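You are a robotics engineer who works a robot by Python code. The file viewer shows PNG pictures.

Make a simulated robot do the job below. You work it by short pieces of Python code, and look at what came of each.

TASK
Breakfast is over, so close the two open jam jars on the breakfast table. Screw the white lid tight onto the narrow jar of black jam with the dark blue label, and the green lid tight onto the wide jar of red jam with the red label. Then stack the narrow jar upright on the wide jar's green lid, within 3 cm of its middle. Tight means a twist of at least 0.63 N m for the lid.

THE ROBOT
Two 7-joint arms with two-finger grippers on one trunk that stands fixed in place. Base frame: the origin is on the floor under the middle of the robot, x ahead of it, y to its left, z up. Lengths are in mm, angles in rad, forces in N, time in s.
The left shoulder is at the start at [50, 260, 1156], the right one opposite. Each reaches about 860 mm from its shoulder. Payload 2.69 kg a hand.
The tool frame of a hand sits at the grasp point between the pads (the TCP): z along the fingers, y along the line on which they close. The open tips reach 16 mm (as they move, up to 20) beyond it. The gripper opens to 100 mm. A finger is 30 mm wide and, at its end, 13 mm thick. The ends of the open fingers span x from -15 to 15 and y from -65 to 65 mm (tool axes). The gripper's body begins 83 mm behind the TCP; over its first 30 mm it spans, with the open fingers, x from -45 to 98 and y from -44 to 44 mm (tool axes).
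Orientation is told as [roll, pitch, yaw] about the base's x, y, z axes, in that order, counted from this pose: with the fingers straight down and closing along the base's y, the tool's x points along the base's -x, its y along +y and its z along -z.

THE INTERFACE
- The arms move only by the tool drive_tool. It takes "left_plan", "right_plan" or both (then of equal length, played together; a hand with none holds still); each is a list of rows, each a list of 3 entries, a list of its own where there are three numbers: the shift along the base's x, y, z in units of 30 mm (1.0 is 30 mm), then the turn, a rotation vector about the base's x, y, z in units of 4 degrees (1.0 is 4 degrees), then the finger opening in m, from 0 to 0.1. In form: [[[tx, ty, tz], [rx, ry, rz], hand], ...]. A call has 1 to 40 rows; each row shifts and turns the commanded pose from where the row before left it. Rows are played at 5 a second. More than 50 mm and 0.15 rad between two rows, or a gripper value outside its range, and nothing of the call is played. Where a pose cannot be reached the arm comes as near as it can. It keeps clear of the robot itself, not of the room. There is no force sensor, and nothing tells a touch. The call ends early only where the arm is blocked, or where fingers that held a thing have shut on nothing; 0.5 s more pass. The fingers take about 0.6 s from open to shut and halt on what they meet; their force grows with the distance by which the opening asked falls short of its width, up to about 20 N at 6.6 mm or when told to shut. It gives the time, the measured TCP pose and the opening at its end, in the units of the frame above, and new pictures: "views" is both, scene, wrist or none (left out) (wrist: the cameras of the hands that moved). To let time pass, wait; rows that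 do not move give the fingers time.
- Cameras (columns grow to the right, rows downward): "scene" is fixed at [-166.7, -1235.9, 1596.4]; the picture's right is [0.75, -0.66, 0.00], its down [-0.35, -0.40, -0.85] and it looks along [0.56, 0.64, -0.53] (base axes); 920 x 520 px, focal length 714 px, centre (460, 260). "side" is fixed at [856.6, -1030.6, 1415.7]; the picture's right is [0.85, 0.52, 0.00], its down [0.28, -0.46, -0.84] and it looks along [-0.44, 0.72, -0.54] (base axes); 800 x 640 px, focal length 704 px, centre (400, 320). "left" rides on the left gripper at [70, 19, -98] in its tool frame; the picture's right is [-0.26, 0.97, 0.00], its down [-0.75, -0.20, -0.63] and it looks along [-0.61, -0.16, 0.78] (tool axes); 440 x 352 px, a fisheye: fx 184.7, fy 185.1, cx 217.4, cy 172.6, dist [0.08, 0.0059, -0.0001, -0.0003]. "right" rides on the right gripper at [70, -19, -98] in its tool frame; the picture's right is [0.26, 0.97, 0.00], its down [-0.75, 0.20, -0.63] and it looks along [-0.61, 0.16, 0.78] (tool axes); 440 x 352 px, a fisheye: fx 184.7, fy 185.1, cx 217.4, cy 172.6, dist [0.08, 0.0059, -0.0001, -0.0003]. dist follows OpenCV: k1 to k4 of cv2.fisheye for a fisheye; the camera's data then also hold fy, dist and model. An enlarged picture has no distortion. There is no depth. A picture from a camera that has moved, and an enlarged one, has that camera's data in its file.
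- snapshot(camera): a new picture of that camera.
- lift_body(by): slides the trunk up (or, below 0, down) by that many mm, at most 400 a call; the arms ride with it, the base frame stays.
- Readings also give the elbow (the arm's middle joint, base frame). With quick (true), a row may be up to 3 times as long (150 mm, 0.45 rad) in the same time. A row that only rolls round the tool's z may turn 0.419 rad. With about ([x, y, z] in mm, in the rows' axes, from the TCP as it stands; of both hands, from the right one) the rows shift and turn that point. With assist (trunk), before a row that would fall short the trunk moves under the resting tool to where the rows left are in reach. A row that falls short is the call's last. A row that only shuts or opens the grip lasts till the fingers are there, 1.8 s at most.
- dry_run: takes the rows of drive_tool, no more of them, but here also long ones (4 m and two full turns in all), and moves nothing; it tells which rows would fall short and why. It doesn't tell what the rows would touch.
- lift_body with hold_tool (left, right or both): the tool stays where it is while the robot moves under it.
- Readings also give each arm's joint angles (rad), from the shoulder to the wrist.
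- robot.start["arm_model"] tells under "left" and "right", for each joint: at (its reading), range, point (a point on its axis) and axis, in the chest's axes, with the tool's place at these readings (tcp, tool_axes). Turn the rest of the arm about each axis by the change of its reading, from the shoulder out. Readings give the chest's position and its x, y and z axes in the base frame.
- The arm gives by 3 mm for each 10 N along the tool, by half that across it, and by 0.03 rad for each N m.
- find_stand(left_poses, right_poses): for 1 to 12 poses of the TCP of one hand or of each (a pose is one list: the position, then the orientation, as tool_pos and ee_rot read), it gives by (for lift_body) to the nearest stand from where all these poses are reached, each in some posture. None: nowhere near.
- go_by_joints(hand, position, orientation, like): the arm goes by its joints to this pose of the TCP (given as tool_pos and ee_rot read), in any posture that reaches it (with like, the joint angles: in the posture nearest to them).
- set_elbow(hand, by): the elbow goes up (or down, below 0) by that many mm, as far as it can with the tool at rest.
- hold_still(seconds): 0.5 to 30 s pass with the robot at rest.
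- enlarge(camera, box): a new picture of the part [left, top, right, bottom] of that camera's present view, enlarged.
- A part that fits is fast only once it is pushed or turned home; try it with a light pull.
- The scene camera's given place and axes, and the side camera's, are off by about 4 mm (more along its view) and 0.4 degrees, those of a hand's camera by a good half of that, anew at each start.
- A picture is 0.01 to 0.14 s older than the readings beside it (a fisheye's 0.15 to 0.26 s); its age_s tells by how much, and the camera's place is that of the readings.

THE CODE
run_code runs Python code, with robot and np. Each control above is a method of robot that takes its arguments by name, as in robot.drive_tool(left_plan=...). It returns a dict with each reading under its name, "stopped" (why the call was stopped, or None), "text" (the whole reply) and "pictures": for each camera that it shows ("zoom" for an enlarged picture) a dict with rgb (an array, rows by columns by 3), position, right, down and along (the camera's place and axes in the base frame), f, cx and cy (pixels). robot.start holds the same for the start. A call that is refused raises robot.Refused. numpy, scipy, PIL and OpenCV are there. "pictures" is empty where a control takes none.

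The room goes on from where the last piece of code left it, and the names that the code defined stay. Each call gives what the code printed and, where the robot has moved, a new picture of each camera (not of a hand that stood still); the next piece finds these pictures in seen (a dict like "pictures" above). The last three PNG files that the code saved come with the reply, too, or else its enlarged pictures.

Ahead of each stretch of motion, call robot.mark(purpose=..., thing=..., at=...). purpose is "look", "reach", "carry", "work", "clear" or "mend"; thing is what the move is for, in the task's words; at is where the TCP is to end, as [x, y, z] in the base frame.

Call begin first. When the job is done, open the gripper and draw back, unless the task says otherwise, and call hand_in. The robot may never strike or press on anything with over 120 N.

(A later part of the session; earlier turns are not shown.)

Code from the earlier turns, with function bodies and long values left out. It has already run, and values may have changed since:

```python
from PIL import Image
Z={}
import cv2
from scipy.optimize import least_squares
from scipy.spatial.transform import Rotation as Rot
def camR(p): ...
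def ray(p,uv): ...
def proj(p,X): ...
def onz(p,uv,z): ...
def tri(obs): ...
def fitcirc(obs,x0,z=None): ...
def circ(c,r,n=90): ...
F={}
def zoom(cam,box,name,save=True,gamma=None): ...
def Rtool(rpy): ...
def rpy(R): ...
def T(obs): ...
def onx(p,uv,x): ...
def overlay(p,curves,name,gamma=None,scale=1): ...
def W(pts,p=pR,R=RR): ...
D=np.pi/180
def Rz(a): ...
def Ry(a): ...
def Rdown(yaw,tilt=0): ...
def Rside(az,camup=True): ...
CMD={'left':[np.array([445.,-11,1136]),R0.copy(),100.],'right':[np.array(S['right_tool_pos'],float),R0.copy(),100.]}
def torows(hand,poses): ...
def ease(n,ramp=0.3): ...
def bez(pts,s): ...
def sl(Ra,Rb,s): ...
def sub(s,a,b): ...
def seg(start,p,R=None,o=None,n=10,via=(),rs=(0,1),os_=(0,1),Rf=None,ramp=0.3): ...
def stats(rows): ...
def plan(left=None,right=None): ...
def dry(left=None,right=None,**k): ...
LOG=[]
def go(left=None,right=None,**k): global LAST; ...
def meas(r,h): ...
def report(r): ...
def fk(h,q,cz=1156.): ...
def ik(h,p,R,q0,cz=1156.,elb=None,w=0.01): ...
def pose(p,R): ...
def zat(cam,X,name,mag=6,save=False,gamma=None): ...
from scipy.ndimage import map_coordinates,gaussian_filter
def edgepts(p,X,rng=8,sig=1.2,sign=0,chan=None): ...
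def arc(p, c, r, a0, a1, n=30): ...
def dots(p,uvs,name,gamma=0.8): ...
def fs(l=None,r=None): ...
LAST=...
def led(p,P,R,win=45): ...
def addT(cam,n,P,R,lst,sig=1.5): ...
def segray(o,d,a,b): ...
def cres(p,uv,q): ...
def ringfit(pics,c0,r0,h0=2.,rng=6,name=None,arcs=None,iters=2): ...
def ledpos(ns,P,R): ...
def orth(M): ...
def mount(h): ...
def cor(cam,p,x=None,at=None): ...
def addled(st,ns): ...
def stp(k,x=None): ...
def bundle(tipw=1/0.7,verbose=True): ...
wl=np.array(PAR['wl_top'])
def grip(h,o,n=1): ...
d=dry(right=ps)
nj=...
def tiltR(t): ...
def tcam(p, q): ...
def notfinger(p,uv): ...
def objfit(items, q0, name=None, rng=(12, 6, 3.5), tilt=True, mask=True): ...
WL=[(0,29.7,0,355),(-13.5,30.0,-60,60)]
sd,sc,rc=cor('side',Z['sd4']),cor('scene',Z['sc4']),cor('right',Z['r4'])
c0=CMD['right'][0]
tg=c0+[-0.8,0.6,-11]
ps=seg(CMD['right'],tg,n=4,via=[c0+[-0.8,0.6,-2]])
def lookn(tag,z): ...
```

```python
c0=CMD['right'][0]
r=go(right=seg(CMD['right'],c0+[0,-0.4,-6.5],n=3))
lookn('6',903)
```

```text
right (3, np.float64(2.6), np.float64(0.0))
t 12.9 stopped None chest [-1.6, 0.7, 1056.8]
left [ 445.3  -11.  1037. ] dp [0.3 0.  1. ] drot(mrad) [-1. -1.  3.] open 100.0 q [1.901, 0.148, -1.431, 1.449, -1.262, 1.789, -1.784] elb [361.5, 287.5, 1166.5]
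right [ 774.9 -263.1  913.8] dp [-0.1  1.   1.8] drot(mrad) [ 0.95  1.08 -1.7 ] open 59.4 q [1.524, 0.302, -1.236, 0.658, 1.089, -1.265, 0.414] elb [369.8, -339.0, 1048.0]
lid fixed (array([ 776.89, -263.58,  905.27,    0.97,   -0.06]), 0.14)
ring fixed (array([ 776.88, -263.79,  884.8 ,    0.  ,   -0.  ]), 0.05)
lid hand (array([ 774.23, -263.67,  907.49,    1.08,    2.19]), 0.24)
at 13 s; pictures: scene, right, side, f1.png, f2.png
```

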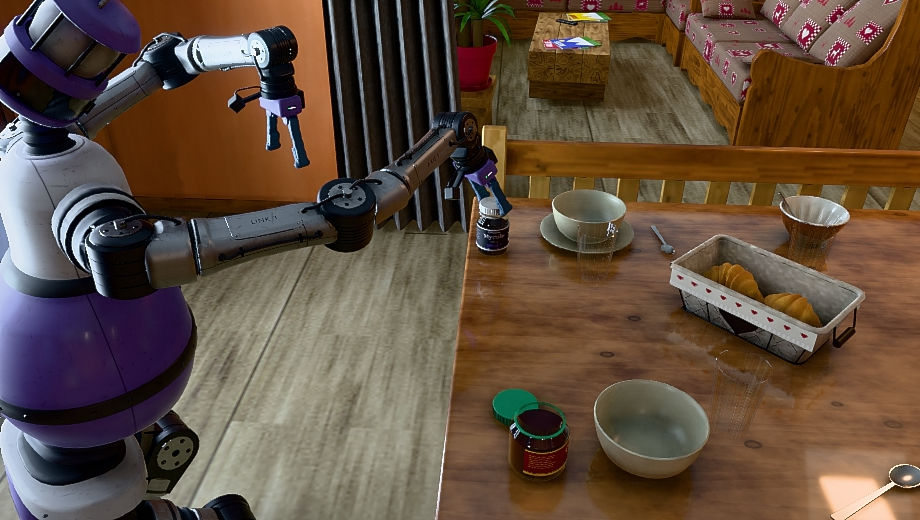

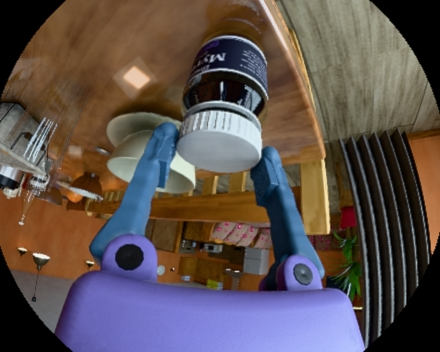

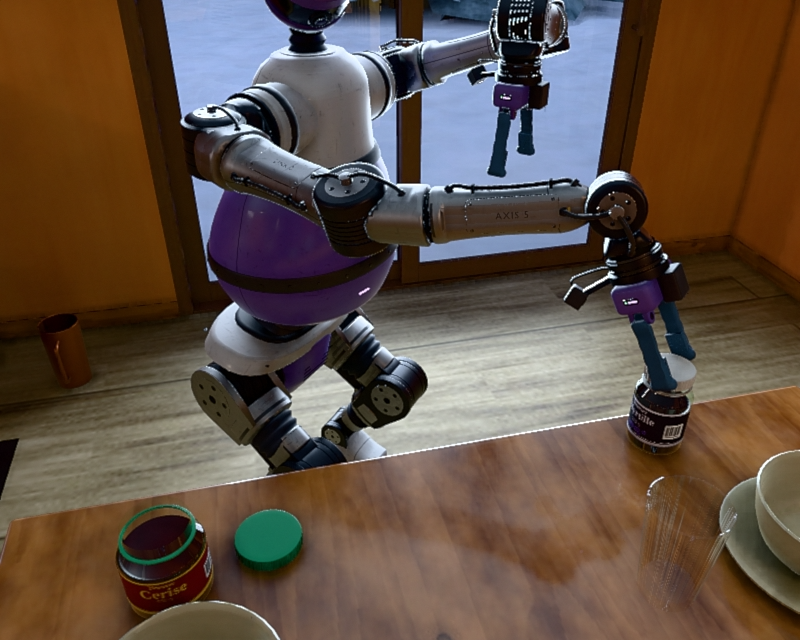

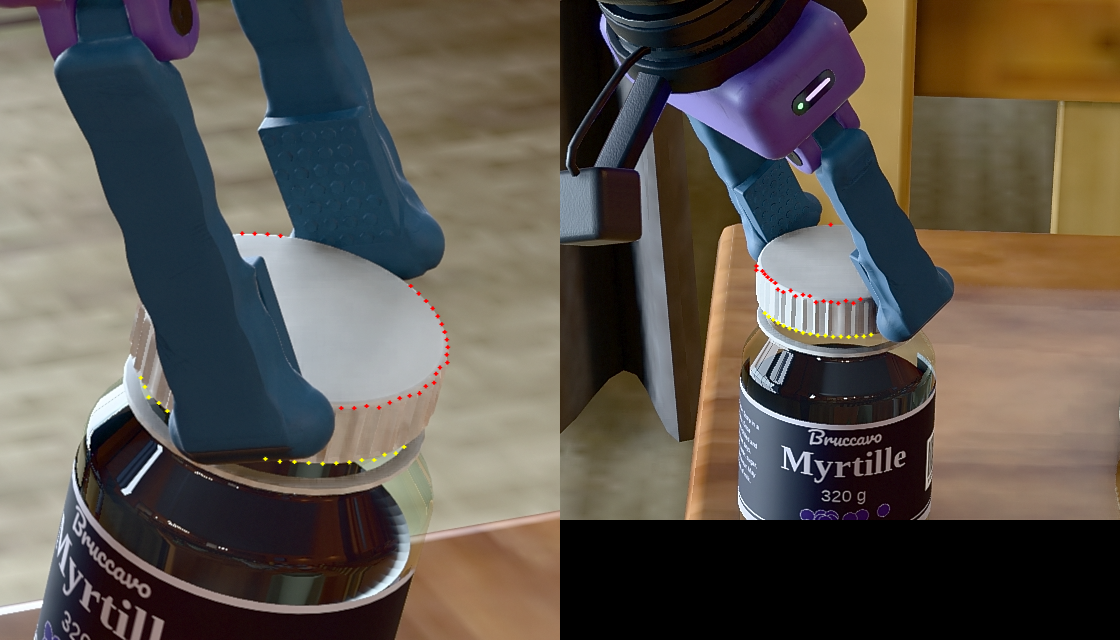

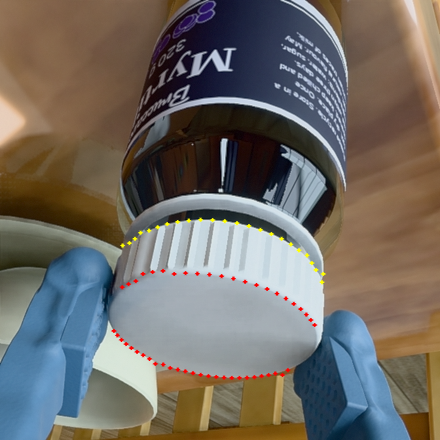

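```python
g=np.array([779.0,-264.2,851.])
c0=CMD['right']
a=[[c0[0]+[0,0,2],c0[1].copy(),50.]];a+=[[a[0][0].copy(),c0[1].copy(),90.]]
b=seg(a[-1],g,n=6)
d=dry(right=a+b)
if 'every row' in d['text']:
    robot.mark(purpose='reach',thing='narrow jar of black jam',at=g.tolist())
    r=go(right=a+b)
    zat('side',[777,-264,865],'sd7',4,True,0.7);zat('scene',[777,-264,865],'sc7',5,True,0.7)
```

```text
right (8, np.float64(13.2), np.float64(0.0))
every row is in reach
right (8, np.float64(13.2), np.float64(0.0))
t 15.2 stopped None chest [1.0, 0.6, 1054.7]
left [ 445.2  -10.8 1036.8] dp [0.2 0.2 0.8] drot(mrad) [-1. -1.  1.] open 100.0 q [1.902, 0.147, -1.431, 1.447, -1.262, 1.791, -1.784] elb [359.1, 289.5, 1162.7]
right [ 779.5 -265.3  851. ] dp [ 0.5 -1.1  0. ] drot(mrad) [ 0.95  1.08 -1.7 ] open 90.3 q [1.447, 0.293, -1.286, 0.625, 1.101, -1.15, 0.419] elb [370.1, -335.8, 1019.5]
at 15 s; pictures: scene, right, side, sd7.png, sc7.png
```

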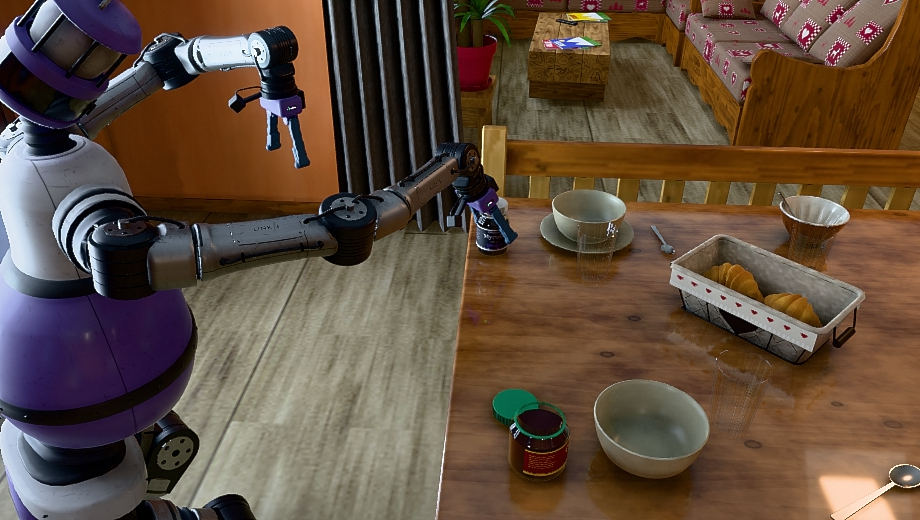

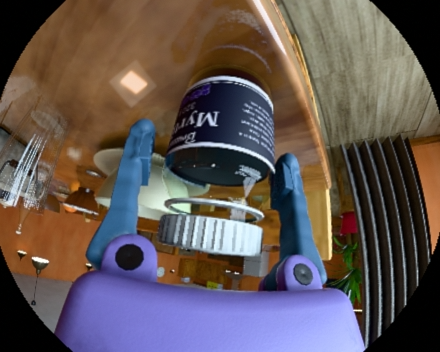

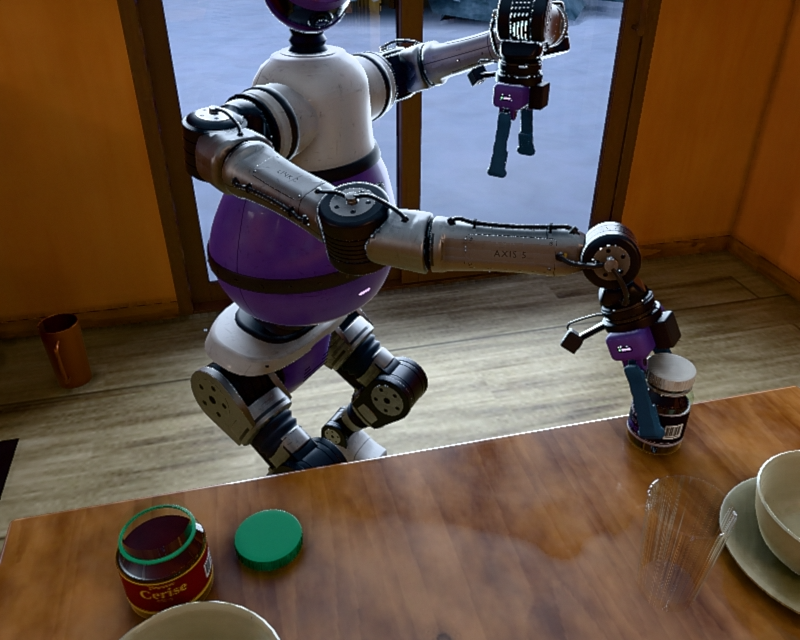

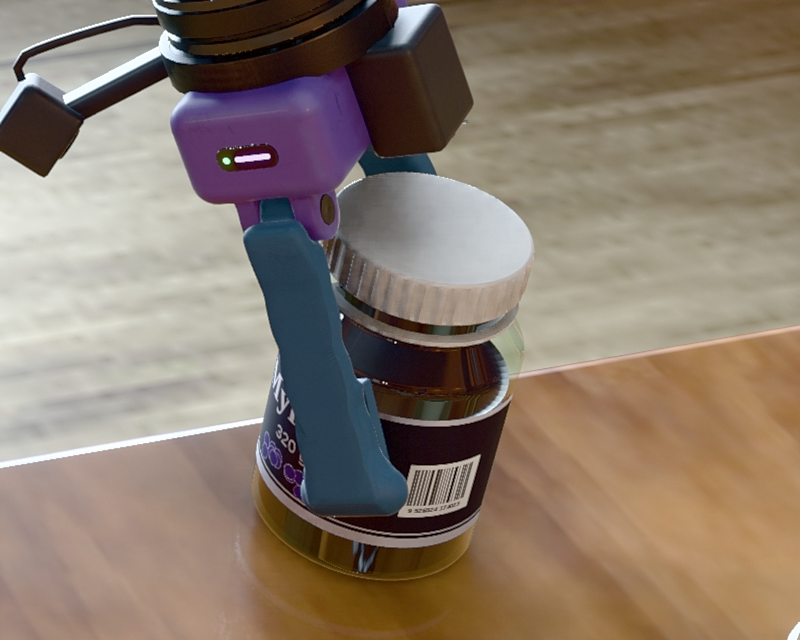

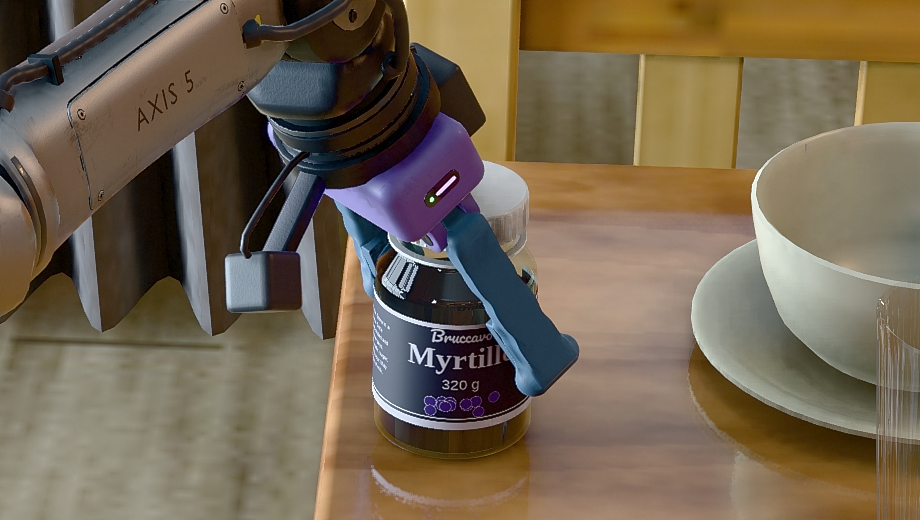

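```python
H=np.array([500.,-350.]);AZ=-58;u=np.array([np.cos(AZ*D),np.sin(AZ*D),0])
r=go(right=grip('right',74)+grip('right',56))
zoom('right',[130,60,310,270],'r8a',False)
if 66<r['right_opening']<75:
    robot.mark(purpose='carry',thing='narrow jar of black jam',at=[502,-349,881])
    r=go(right=seg(CMD['right'],CMD['right'][0]+[-4,-2,20],n=4))
    zoom('right',[130,60,310,270],'r8b',False)
    Image.fromarray(np.hstack([Z['r8a']['rgb'],Z['r8b']['rgb']])).save('r8.png')
    zat('side',[777,-264,875],'sd8',4,True,0.7)
    yaw=AZ+90
    gR=np.array([*(H+2*np.array([np.cos(yaw*D),np.sin(yaw*D)])),882.])
    pr=seg(CMD['right'],gR,Rdown(yaw,29),n=24,via=[[660,-350,886]])
    gL=np.array([*H,857.])
    pl=seg(CMD['left'],gL-80*u,Rside(AZ),n=24,via=[gL-180*u+[0,0,10]])
    dry(left=pl+seg(pl[-1],gL,n=6),right=pr)
```

```text
right (2, np.float64(0.0), np.float64(0.0))
t 16.0 stopped None chest [1.1, 0.6, 1054.7]
left [ 445.3  -10.8 1036.7] dp [0.3 0.2 0.7] drot(mrad) [-1. -1.  1.] open 100.0 q [1.902, 0.147, -1.431, 1.447, -1.262, 1.791, -1.784] elb [359.1, 289.5, 1162.7]
right [ 779.6 -265.4  851.1] dp [ 0.6 -1.2  0.1] drot(mrad) [-0.13 -1.85 -1.19] open 74.1 q [1.445, 0.297, -1.286, 0.635, 1.1, -1.152, 0.424] elb [368.6, -339.1, 1021.4]
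right (4, np.float64(6.4), np.float64(0.0))
t 17.3 stopped None chest [1.1, 0.5, 1054.7]
left [ 445.3  -10.8 1036.6] dp [0.3 0.2 0.6] drot(mrad) [-1. -1.  1.] open 100.0 q [1.902, 0.148, -1.431, 1.447, -1.262, 1.791, -1.784] elb [359.1, 289.5, 1162.7]
right [ 775.6 -266.9  870.3] dp [ 0.6 -0.7 -0.7] drot(mrad) [ 0.88  0.08 -2.7 ] open 74.1 q [1.466, 0.319, -1.276, 0.677, 1.098, -1.19, 0.435] elb [370.5, -346.2, 1028.9]
left (30, np.float64(22.6), np.float64(0.13))
right (30, np.float64(15.8), np.float64(0.033))
every row is in reach
at 18 s; pictures: scene, right, side, r8.png, sd8.png
```

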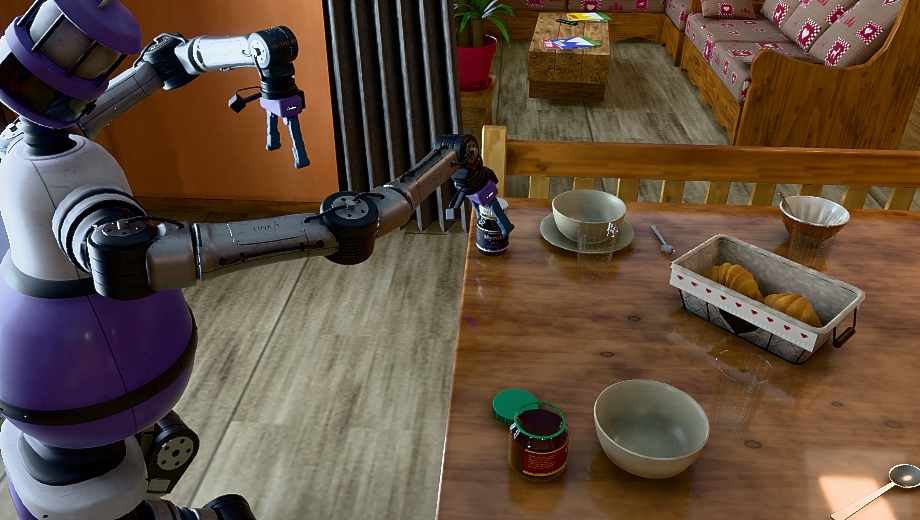

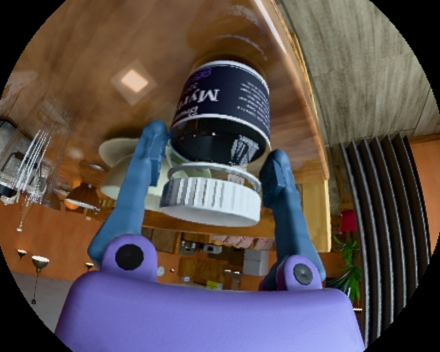

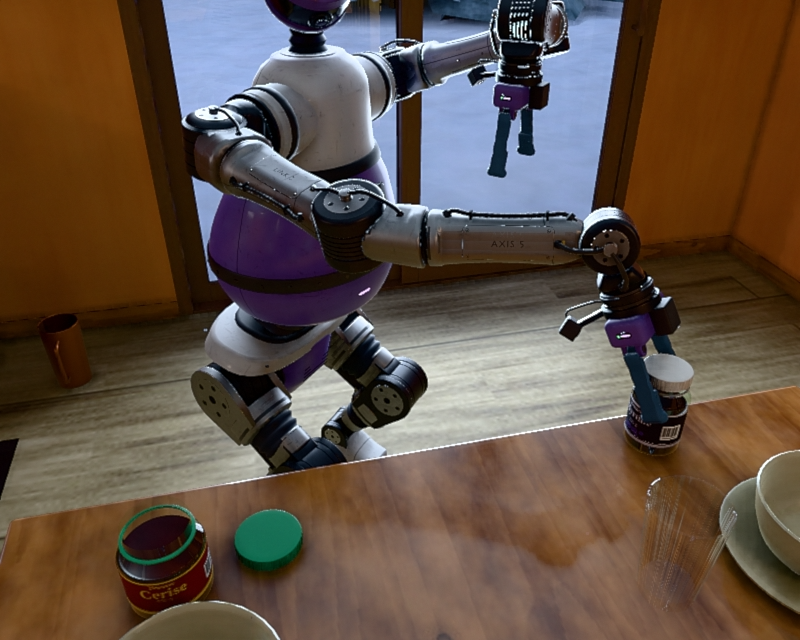

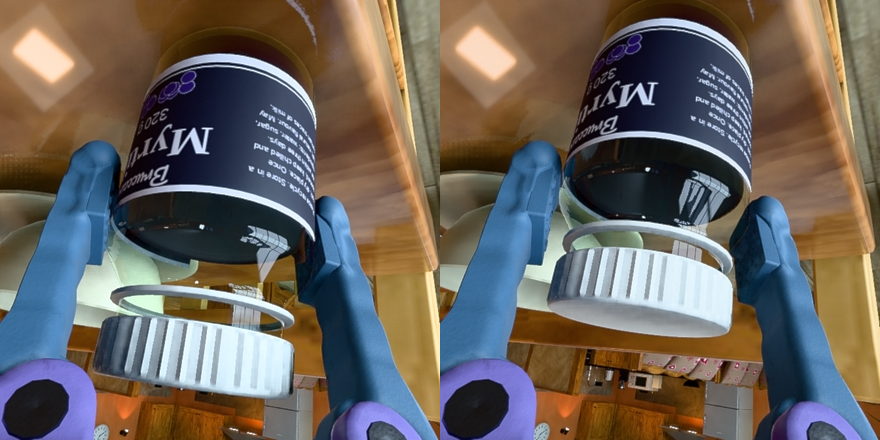

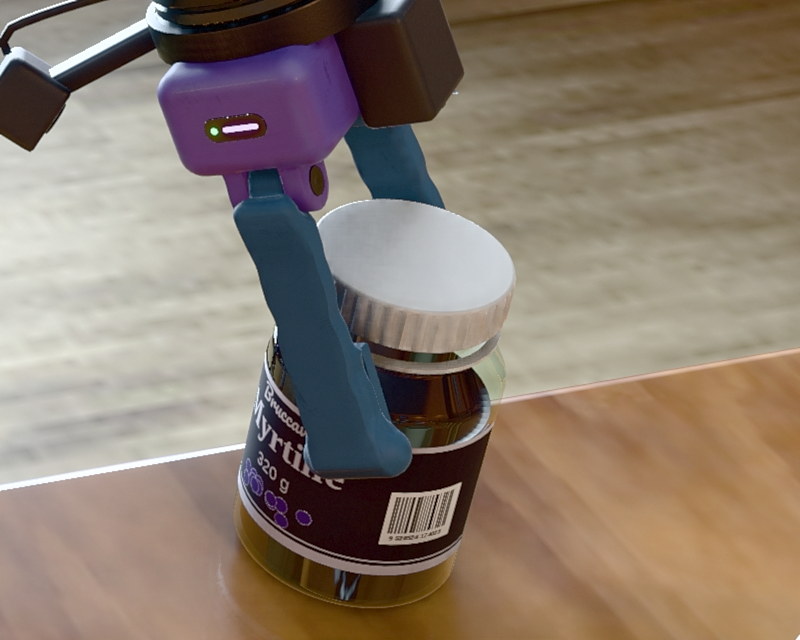

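```python
print(LOG[-2]['text']);print(LOG[-1]['text']);print(LOG[1]['text'])
zoom('right',[125,100,225,200],'g1',False);zoom('right',[220,120,320,220],'g2',False)
im=np.hstack([Z['g1']['rgb'],Z['g2']['rgb']]);Image.fromarray(cv2.resize((255*(im/255.)**.6).astype(np.uint8),None,fx=1.6,fy=1.6,interpolation=cv2.INTER_CUBIC)).save('g.png')
zat('scene',[777,-264,865],'sc8',5,True,0.7)
for t in '78':
    print(objfit([(cor('side',Z['sd'+t]),WL),(cor('scene',Z['sc'+t]),[(0,29.7,30,150)])],[776,-264,905],'f1'))
```

```text
clock: 16.0
left_tool_pos: [445.3, -10.8, 1036.7]
left_ee_rot: [-0.001, -0.001, 0.001]
left_opening: 100.0
left_joint angles: [1.902, 0.147, -1.431, 1.447, -1.262, 1.791, -1.784]
left_elbow: [359.1, 289.5, 1162.7]
right_tool_pos: [779.6, -265.4, 851.1]
right_ee_rot: [0.0, -0.508, -0.071]
right_opening: 74.1
right_joint angles: [1.445, 0.297, -1.286, 0.635, 1.1, -1.152, 0.424]
right_elbow: [368.6, -339.1, 1021.4]
right joints allow a turn about the tool's z of: [2.618, -3.316]
trunk travel left (down, up): [-114.0, 209.0]
chest position: [1.1, 0.6, 1054.7]
chest axes: [[1.0, 0.0, -0.0001], [0.0, 1.0, 0.0], [0.0001, 0.0, 1.0]]
clock: 17.3
left_tool_pos: [445.3, -10.8, 1036.6]
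left_ee_rot: [-0.001, -0.001, 0.001]
left_opening: 100.0
left_joint angles: [1.902, 0.148, -1.431, 1.447, -1.262, 1.791, -1.784]
left_elbow: [359.1, 289.5, 1162.7]
right_tool_pos: [775.6, -266.9, 870.3]
right_ee_rot: [0.001, -0.506, -0.073]
right_opening: 74.1
right_joint angles: [1.466, 0.319, -1.276, 0.677, 1.098, -1.19, 0.435]
right_elbow: [370.5, -346.2, 1028.9]
right joints allow a turn about the tool's z of: [2.618, -3.491]
trunk travel left (down, up): [-114.0, 209.0]
chest position: [1.1, 0.5, 1054.7]
chest axes: [[1.0, 0.0, -0.0002], [0.0, 1.0, 0.0001], [0.0002, -0.0001, 1.0]]
clock: 8.0
left_tool_pos: [444.9, -11.4, 1036.3]
left_ee_rot: [-0.001, -0.001, 0.001]
left_opening: 100.0
left_joint angles: [1.902, 0.148, -1.431, 1.447, -1.262, 1.791, -1.784]
left_elbow: [361.6, 288.3, 1162.7]
right_tool_pos: [761.6, -365.7, 813.5]
right_ee_rot: [0.001, -0.505, -0.072]
right_opening: 59.4
right_joint angles: [1.356, 0.489, -1.241, 0.703, 1.136, -1.086, 0.291]
right_elbow: [343.0, -398.3, 1000.3]
right joints allow a turn about the tool's z of: [2.793, -3.316]
trunk travel left (down, up): [-114.0, 209.0]
chest position: [-0.0, -0.4, 1056.2]
chest axes: [[1.0, 0.0, 0.0], [0.0, 1.0, 0.0], [0.0, 0.0, 1.0]]
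(array([ 776.91, -263.97,  905.73,    0.59,    0.18]), 0.18)
(array([ 773.92, -266.83,  905.97,   -0.71,   -0.63]), 0.18)
at 18 s; pictures: g.png, sc8.png, f1.png
```

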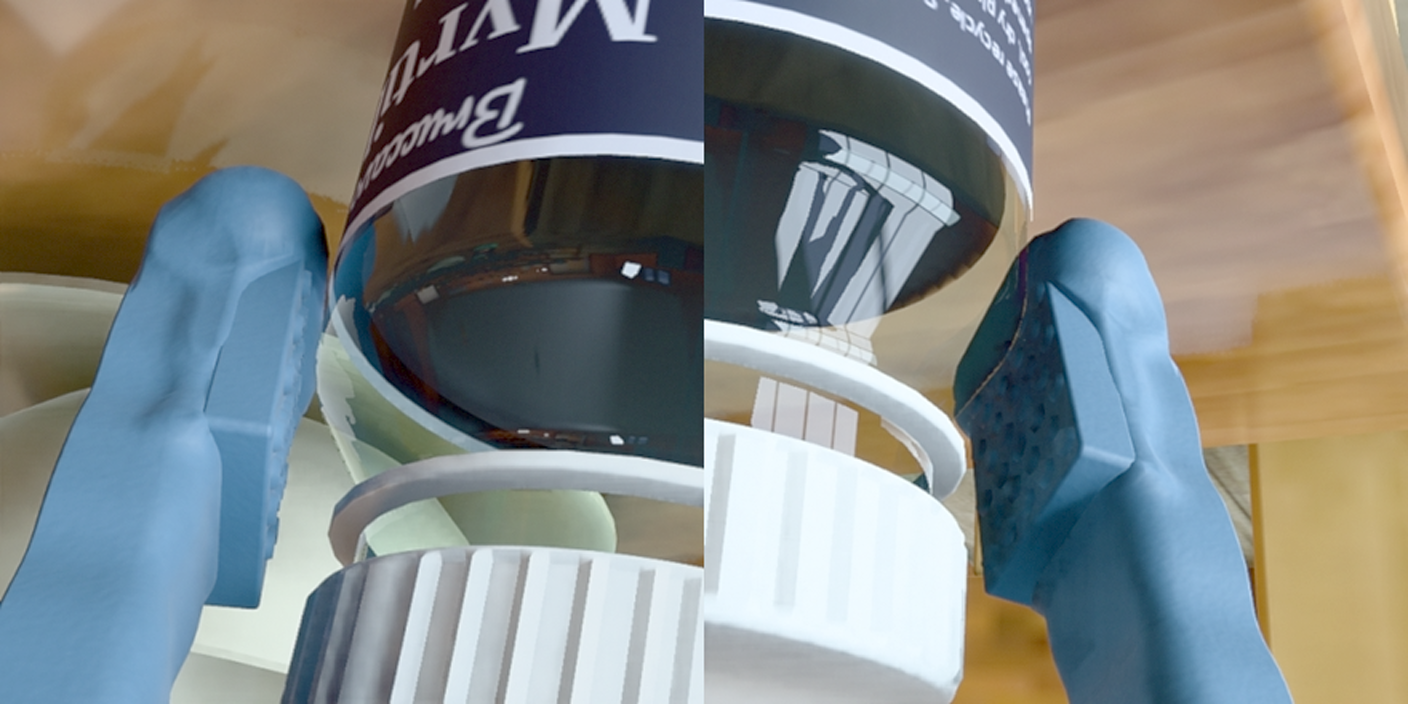

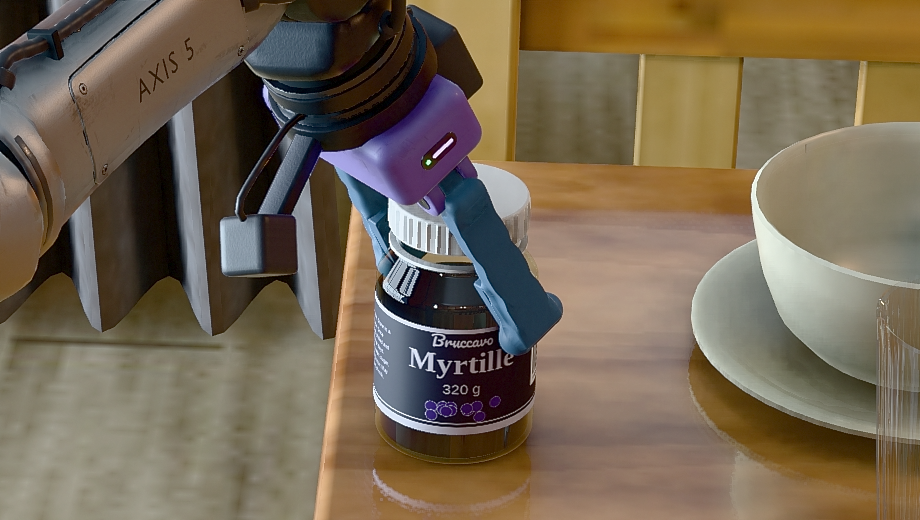

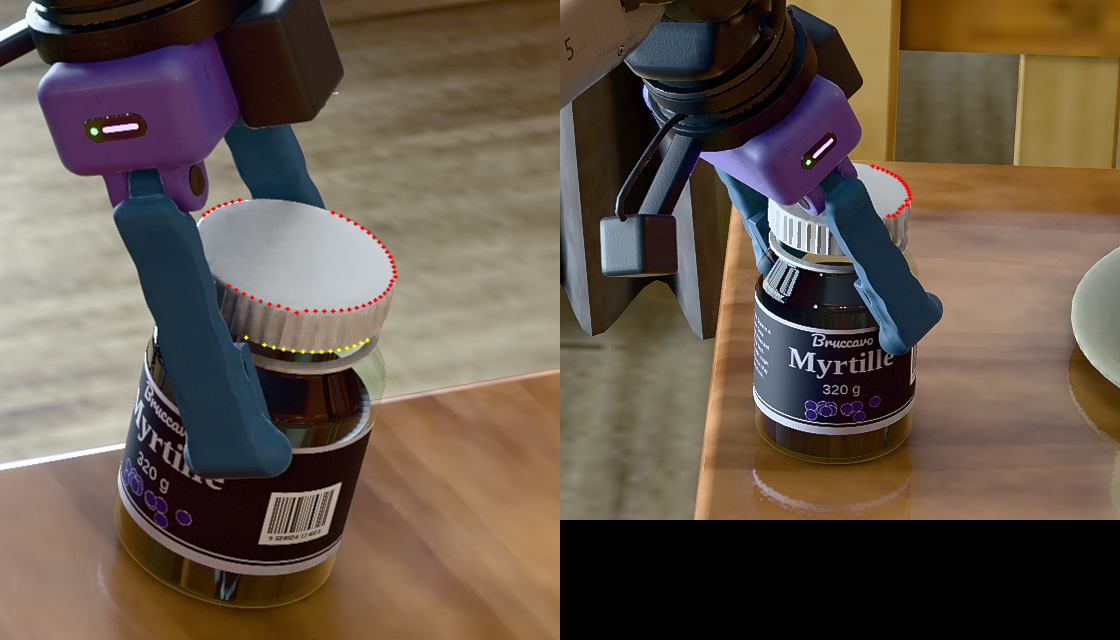

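```python
robot.mark(purpose='mend',thing='narrow jar of black jam',at=CMD['right'][0].tolist())
r=go(right=grip('right',0))
zoom('right',[125,100,225,200],'g1',False);zoom('right',[220,120,320,220],'g2',False)
im=np.hstack([Z['g1']['rgb'],Z['g2']['rgb']]);Image.fromarray(cv2.resize((255*(im/255.)**.6).astype(np.uint8),None,fx=1.6,fy=1.6,interpolation=cv2.INTER_CUBIC)).save('g.png')
zoom('right',[130,60,310,270],'r9a',False);print(r['text'])
```

```text
right (1, np.float64(0.0), np.float64(0.0))
t 18.4 stopped None chest [1.0, 0.6, 1054.7]
left [ 445.2  -10.8 1036.7] dp [0.2 0.2 0.7] drot(mrad) [-1. -1.  3.] open 100.0 q [1.902, 0.147, -1.431, 1.447, -1.262, 1.791, -1.784] elb [359.1, 289.5, 1162.7]
right [ 775.5 -267.1  870.2] dp [ 0.5 -0.9 -0.8] drot(mrad) [ 0.88  0.08 -2.7 ] open 69.2 q [1.466, 0.321, -1.276, 0.677, 1.1, -1.19, 0.435] elb [370.5, -346.2, 1028.9]
clock: 18.4
left_tool_pos: [445.2, -10.8, 1036.7]
left_ee_rot: [-0.001, -0.001, 0.003]
left_opening: 100.0
left_joint angles: [1.902, 0.147, -1.431, 1.447, -1.262, 1.791, -1.784]
left_elbow: [359.1, 289.5, 1162.7]
right_tool_pos: [775.5, -267.1, 870.2]
right_ee_rot: [0.001, -0.506, -0.073]
right_opening: 69.2
right_joint angles: [1.466, 0.321, -1.276, 0.677, 1.1, -1.19, 0.435]
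right_elbow: [370.5, -346.2, 1028.9]
right joints allow a turn about the tool's z of: [2.618, -3.491]
trunk travel left (down, up): [-114.0, 209.0]
chest position: [1.0, 0.6, 1054.7]
chest axes: [[1.0, 0.0, 0.0], [0.0, 1.0, 0.0], [0.0, 0.0, 1.0]]
at 18 s; pictures: scene, side, g.png
```

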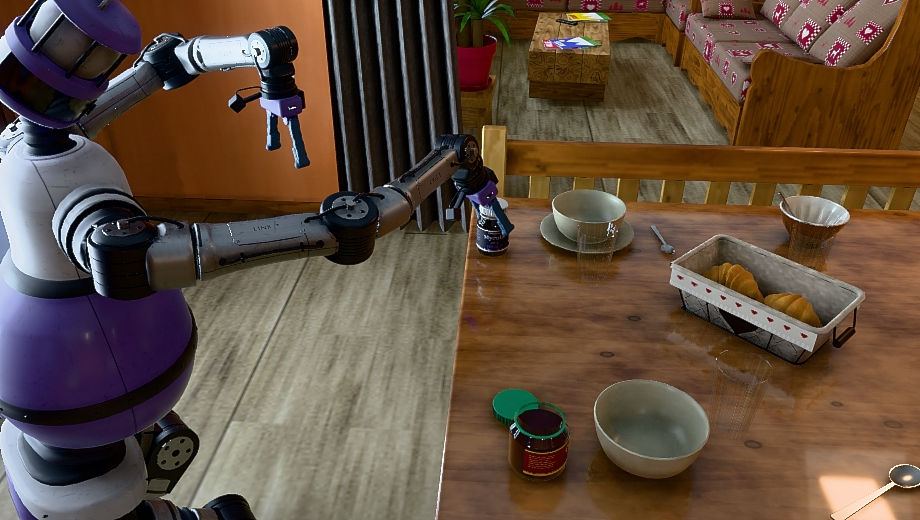

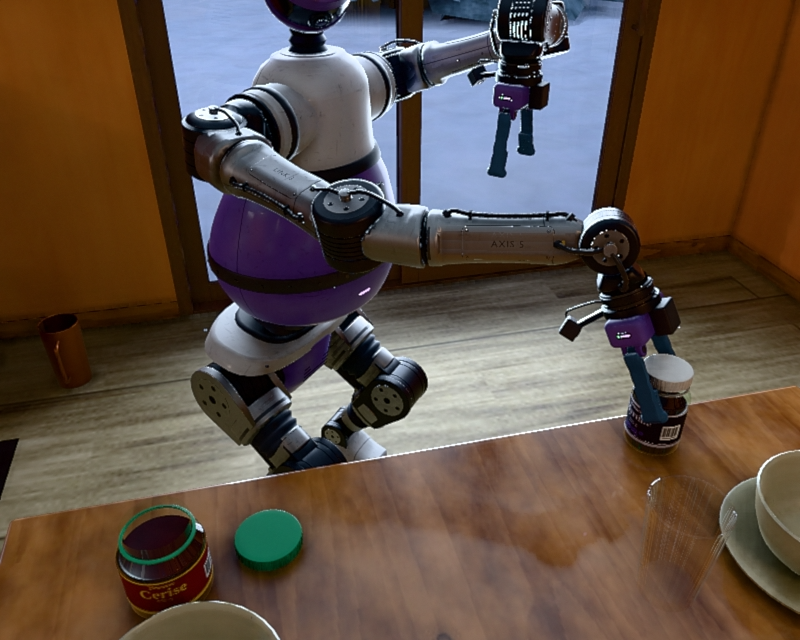

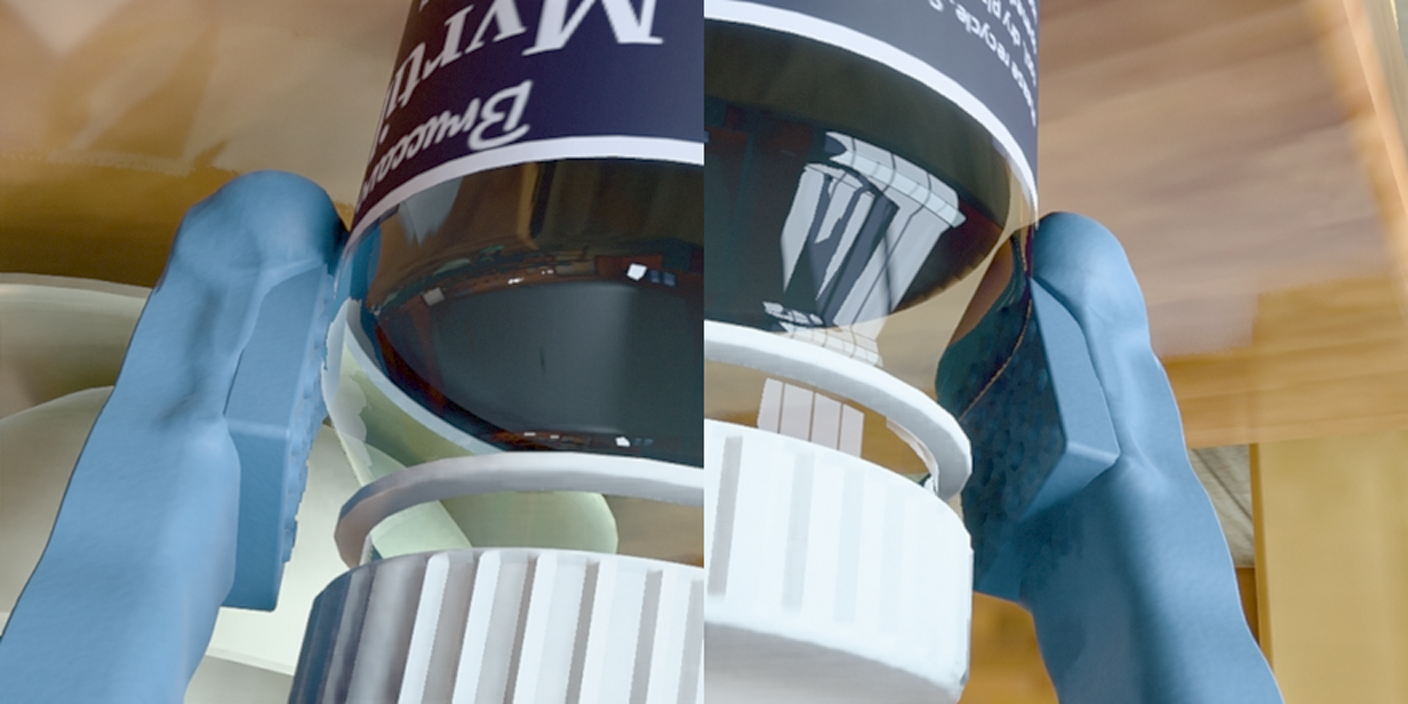

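```python
robot.mark(purpose='carry',thing='narrow jar of black jam',at=[502,-349,900])
r=go(right=seg(CMD['right'],CMD['right'][0]+[-3,-3,16],n=4))
zoom('right',[130,60,310,270],'r9b',False)
Image.fromarray(np.hstack([Z['r9a']['rgb'],Z['r9b']['rgb']])).save('r9.png')
zat('side',[777,-264,875],'sd9',4,True,0.7)
def shift(a,b,box):
    l,t,rr,bb=box;A=cv2.cvtColor(Z[a]['rgb'],cv2.COLOR_RGB2GRAY)[t:bb,l:rr].astype(np.float32);B=cv2.cvtColor(Z[b]['rgb'],cv2.COLOR_RGB2GRAY)[t:bb,l:rr].astype(np.float32)
    return cv2.phaseCorrelate(A,B,cv2.createHanningWindow(A.shape[::-1],cv2.CV_32F))
print(shift('r9a','r9b',(150,30,300,140)))
```

```text
right (4, np.float64(5.1), np.float64(0.0))
t 19.5 stopped None chest [1.3, 0.5, 1054.7]
left [ 445.5  -10.9 1036.7] dp [0.5 0.1 0.7] drot(mrad) [-1. -1.  1.] open 100.0 q [1.902, 0.147, -1.431, 1.447, -1.26, 1.791, -1.784] elb [359.1, 289.5, 1162.7]
right [ 773.3 -269.   885.9] dp [ 1.3  0.2 -1.1] drot(mrad) [ 1.83  1.02 -1.22] open 69.2 q [1.487, 0.332, -1.265, 0.696, 1.1, -1.222, 0.435] elb [369.0, -347.6, 1034.7]
((-0.004547627158714818, -0.022704521533135846), 0.9955490091111925)
at 20 s; pictures: scene, right, side, r9.png, sd9.png
```

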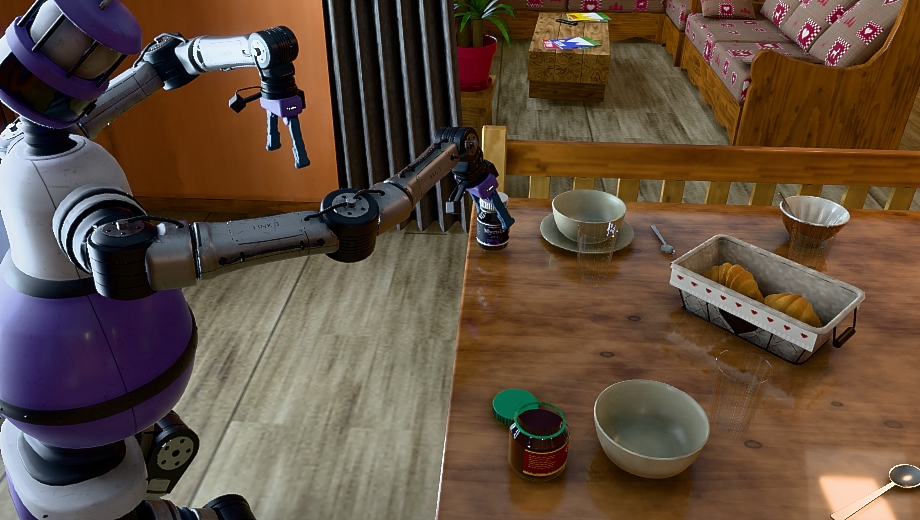

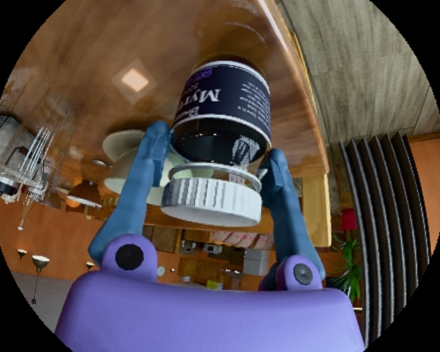

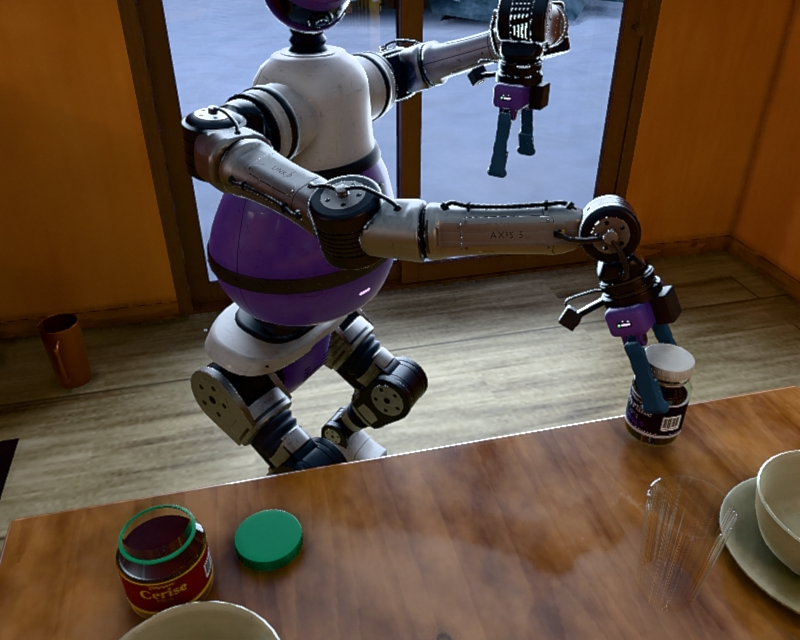

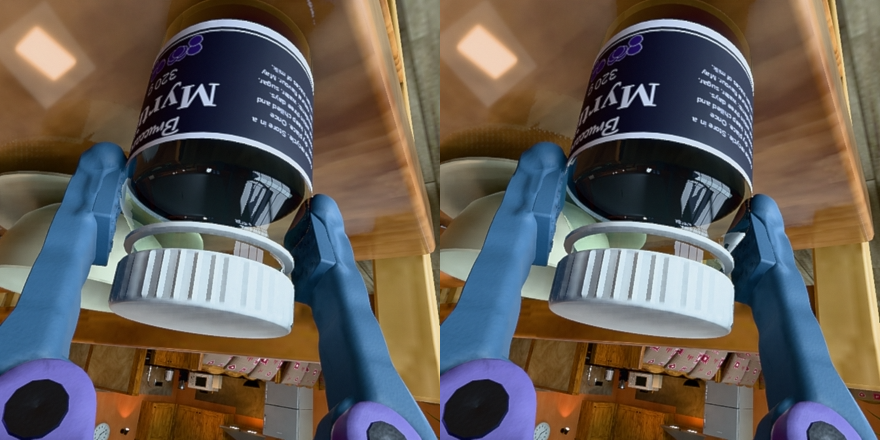

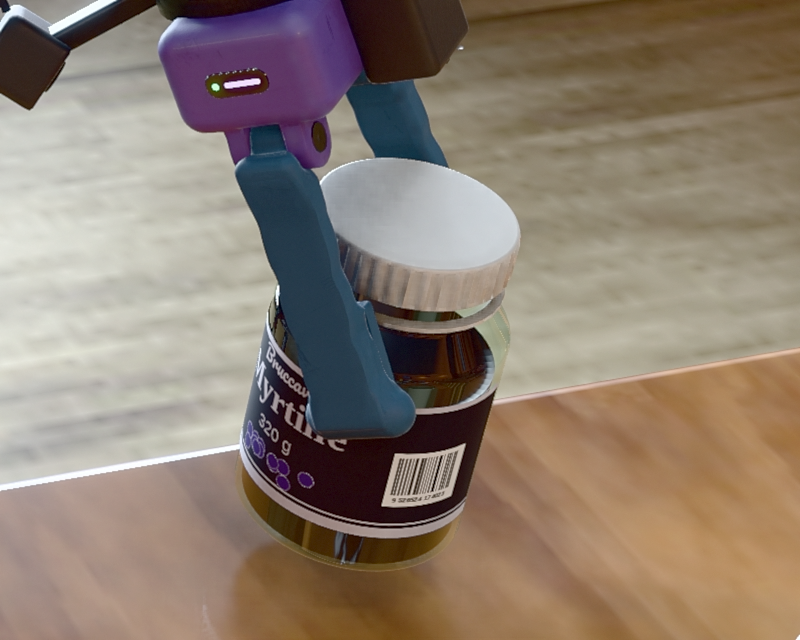

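```python
gR=np.array([*(H+1.5*np.array([np.cos(yaw*D),np.sin(yaw*D)])),902.])
pr=seg(CMD['right'],gR,Rdown(yaw,29),n=24,via=[[640,-390,906]])
gL=np.array([*H,865.])
pl=seg(CMD['left'],gL-75*u,Rside(AZ),n=24,via=[gL-180*u+[0,0,10]])
d=dry(left=pl,right=pr)
if 'every row' in d['text']:
    r=go(left=pl,right=pr);print(r['text'])
    zoom('right',[130,60,310,270],'r10',False);print(shift('r9a','r10',(150,30,300,140)))
    zat('side',[*H,895],'sd10',3.5,True,0.7);zat('scene',[*H,895],'sc10',4,True,0.7)
```

```text
left (24, np.float64(22.3), np.float64(0.13))
right (24, np.float64(16.8), np.float64(0.033))
every row is in reach
left (24, np.float64(22.3), np.float64(0.13))
right (24, np.float64(16.8), np.float64(0.033))
t 25.6 stopped None chest [-0.4, -0.4, 1056.2]
left [ 460.4 -284.8  865.4] dp [0.14 1.6  0.4 ] drot(mrad) [ 0.6  -1.69 -4.3 ] open 100.0 q [1.257, -0.131, -1.836, 1.44, -0.616, -0.675, -1.162] elb [356.4, 199.4, 952.3]
right [ 501.3 -349.9  900.8] dp [ 0.03 -0.69 -1.2 ] drot(mrad) [-0.08  0.12 -2.51] open 69.2 q [1.265, 1.309, -1.145, 1.965, 1.506, -1.216, 0.086] elb [150.2, -576.6, 1031.8]
clock: 25.6
left_tool_pos: [460.4, -284.8, 865.4]
left_ee_rot: [-1.786, 1.569, 0.339]
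left_opening: 100.0
left_joint angles: [1.257, -0.131, -1.836, 1.44, -0.616, -0.675, -1.162]
left_elbow: [356.4, 199.4, 952.3]
right_tool_pos: [501.3, -349.9, 900.8]
right_ee_rot: [0.0, -0.506, 0.556]
right_opening: 69.2
right_joint angles: [1.265, 1.309, -1.145, 1.965, 1.506, -1.216, 0.086]
right_elbow: [150.2, -576.6, 1031.8]
left joints allow a turn about the tool's z of: [2.443, -1.745]
right joints allow a turn about the tool's z of: [2.793, -2.967]
trunk travel left (down, up): [-114.0, 209.0]
chest position: [-0.4, -0.4, 1056.2]
chest axes: [[1.0, 0.0, -0.0004], [0.0, 1.0, 0.0002], [0.0004, -0.0002, 1.0]]
((-0.04646825358011597, 0.027263908035699558), 0.9426841625637479)
at 26 s; pictures: scene, right, left, side, sd10.png, sc10.png
```

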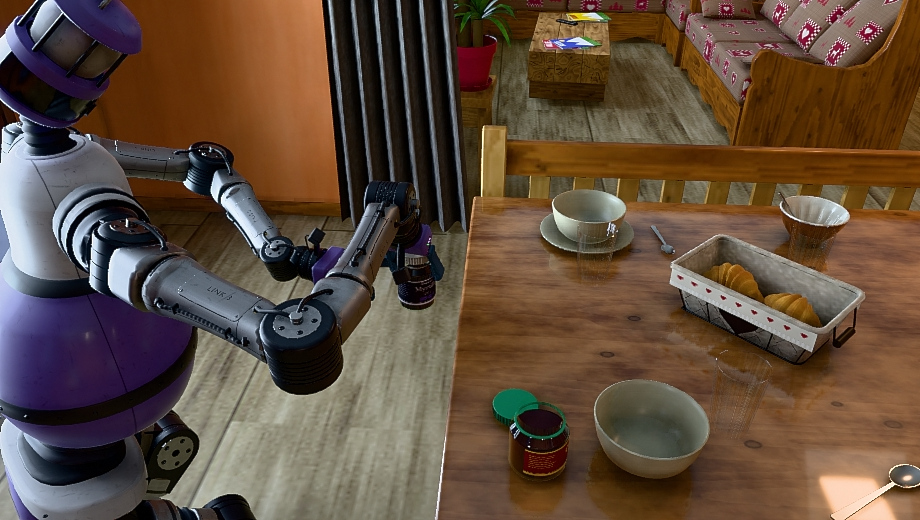

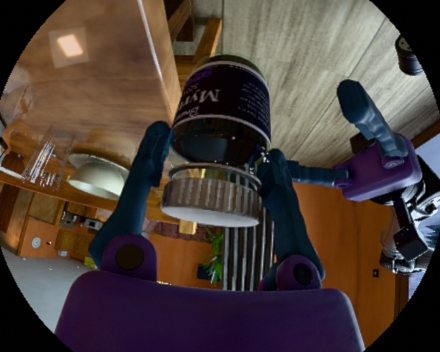

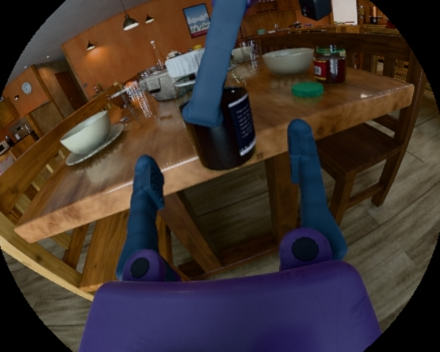

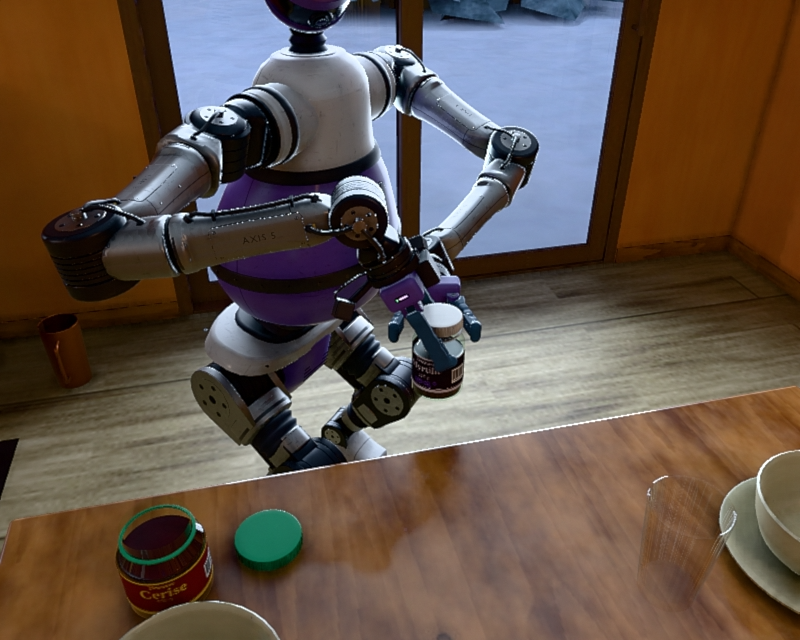

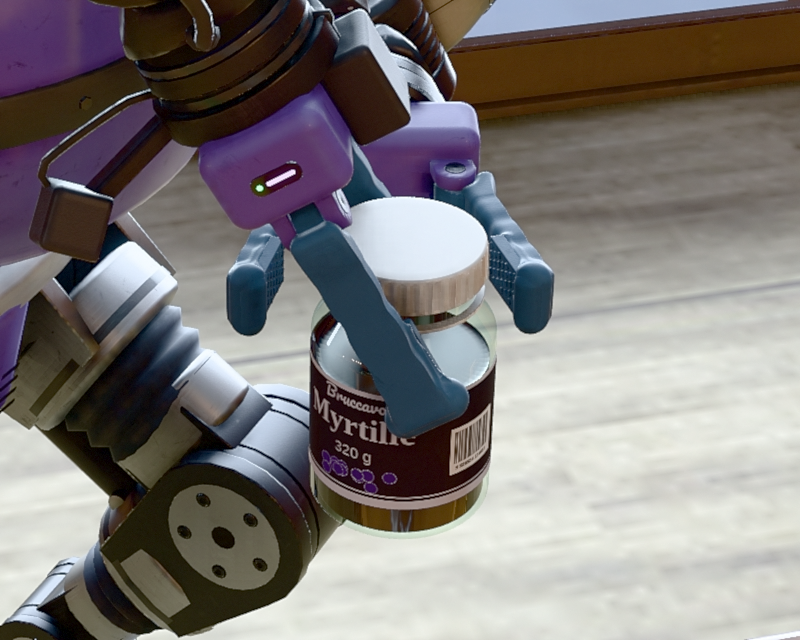

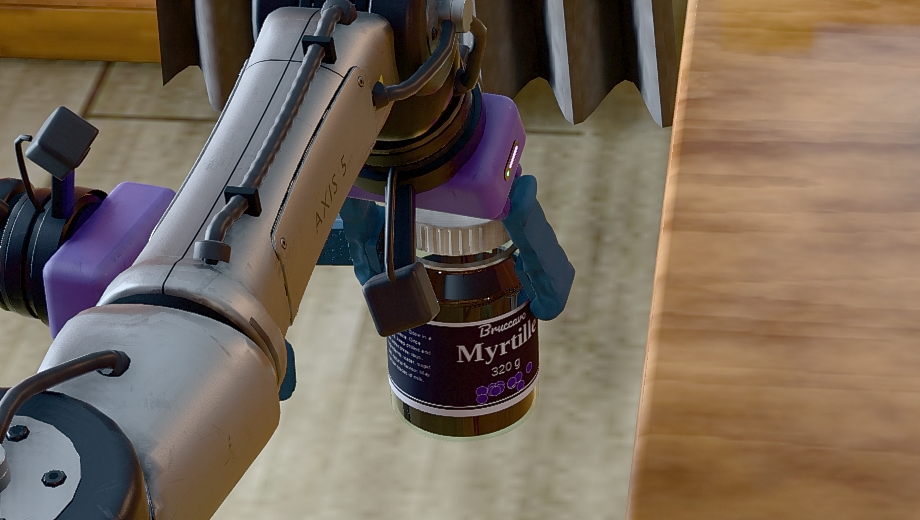

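```python
# label edges of the narrow jar, from the first pictures (origin: top of the ring)
def zfit(p,uv,c):
    s=least_squares(lambda q:cres(p,np.array(uv,float),np.array([c[0],c[1],q[0],q[1]])),[830,36],loss='cauchy',f_scale=.3);return s.x
pa=cor('side',Z['a'])
for uv in ([(236,255),(290,325),(380,370),(470,383),(550,365)],[(196,462),(250,525),(330,562),(410,573),(490,562)],[(192,515),(230,565),(300,602),(400,620),(470,608),(513,575)]):
    z,rr=zfit(pa,uv,nj);e,_=edgepts(pa,arc(pa,np.array([nj[0],nj[1],z]),rr,-75,65),3);z,rr=zfit(pa,e,nj);print(z,z-nj[2],rr)
    pb=cor('scene',Z['b']);e,_=edgepts(pb,arc(pb,np.array([nj[0],nj[1],z]),rr,-75,75),2.5);print('   ',zfit(pb,e,nj))
sd,sc=cor('side',Z['sd10']),cor('scene',Z['sc10'])
print(objfit([(sd,WL),(sc,[(0,29.7,-40,40),(-13.5,30,-40,40)])],[500,-350,936.5],'f1',rng=(7,4,3)))
print(ledpos(('sd10','sc10'),*meas(LAST,'right')))
```

```text
753.5893314609211 -131.27370942000152 127.36009656232484
    [442.48 347.14]
807.7458725367687 -77.11716834415392 35.90284674759523
    [807.6   35.43]
677.9872469911259 -206.8757938897968 122.21060184647386
    [337.8  339.76]
(array([ 500.51, -348.43,  936.96,   -0.01,   -1.95]), 0.37)
(array([-0.43,  0.64,  0.42]), [np.float64(0.05058897987317685), np.float64(0.05058897987300082)], [array([-0.05, -2.35]), array([-1.71, -0.98])])
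at 26 s; pictures: f1.png
```

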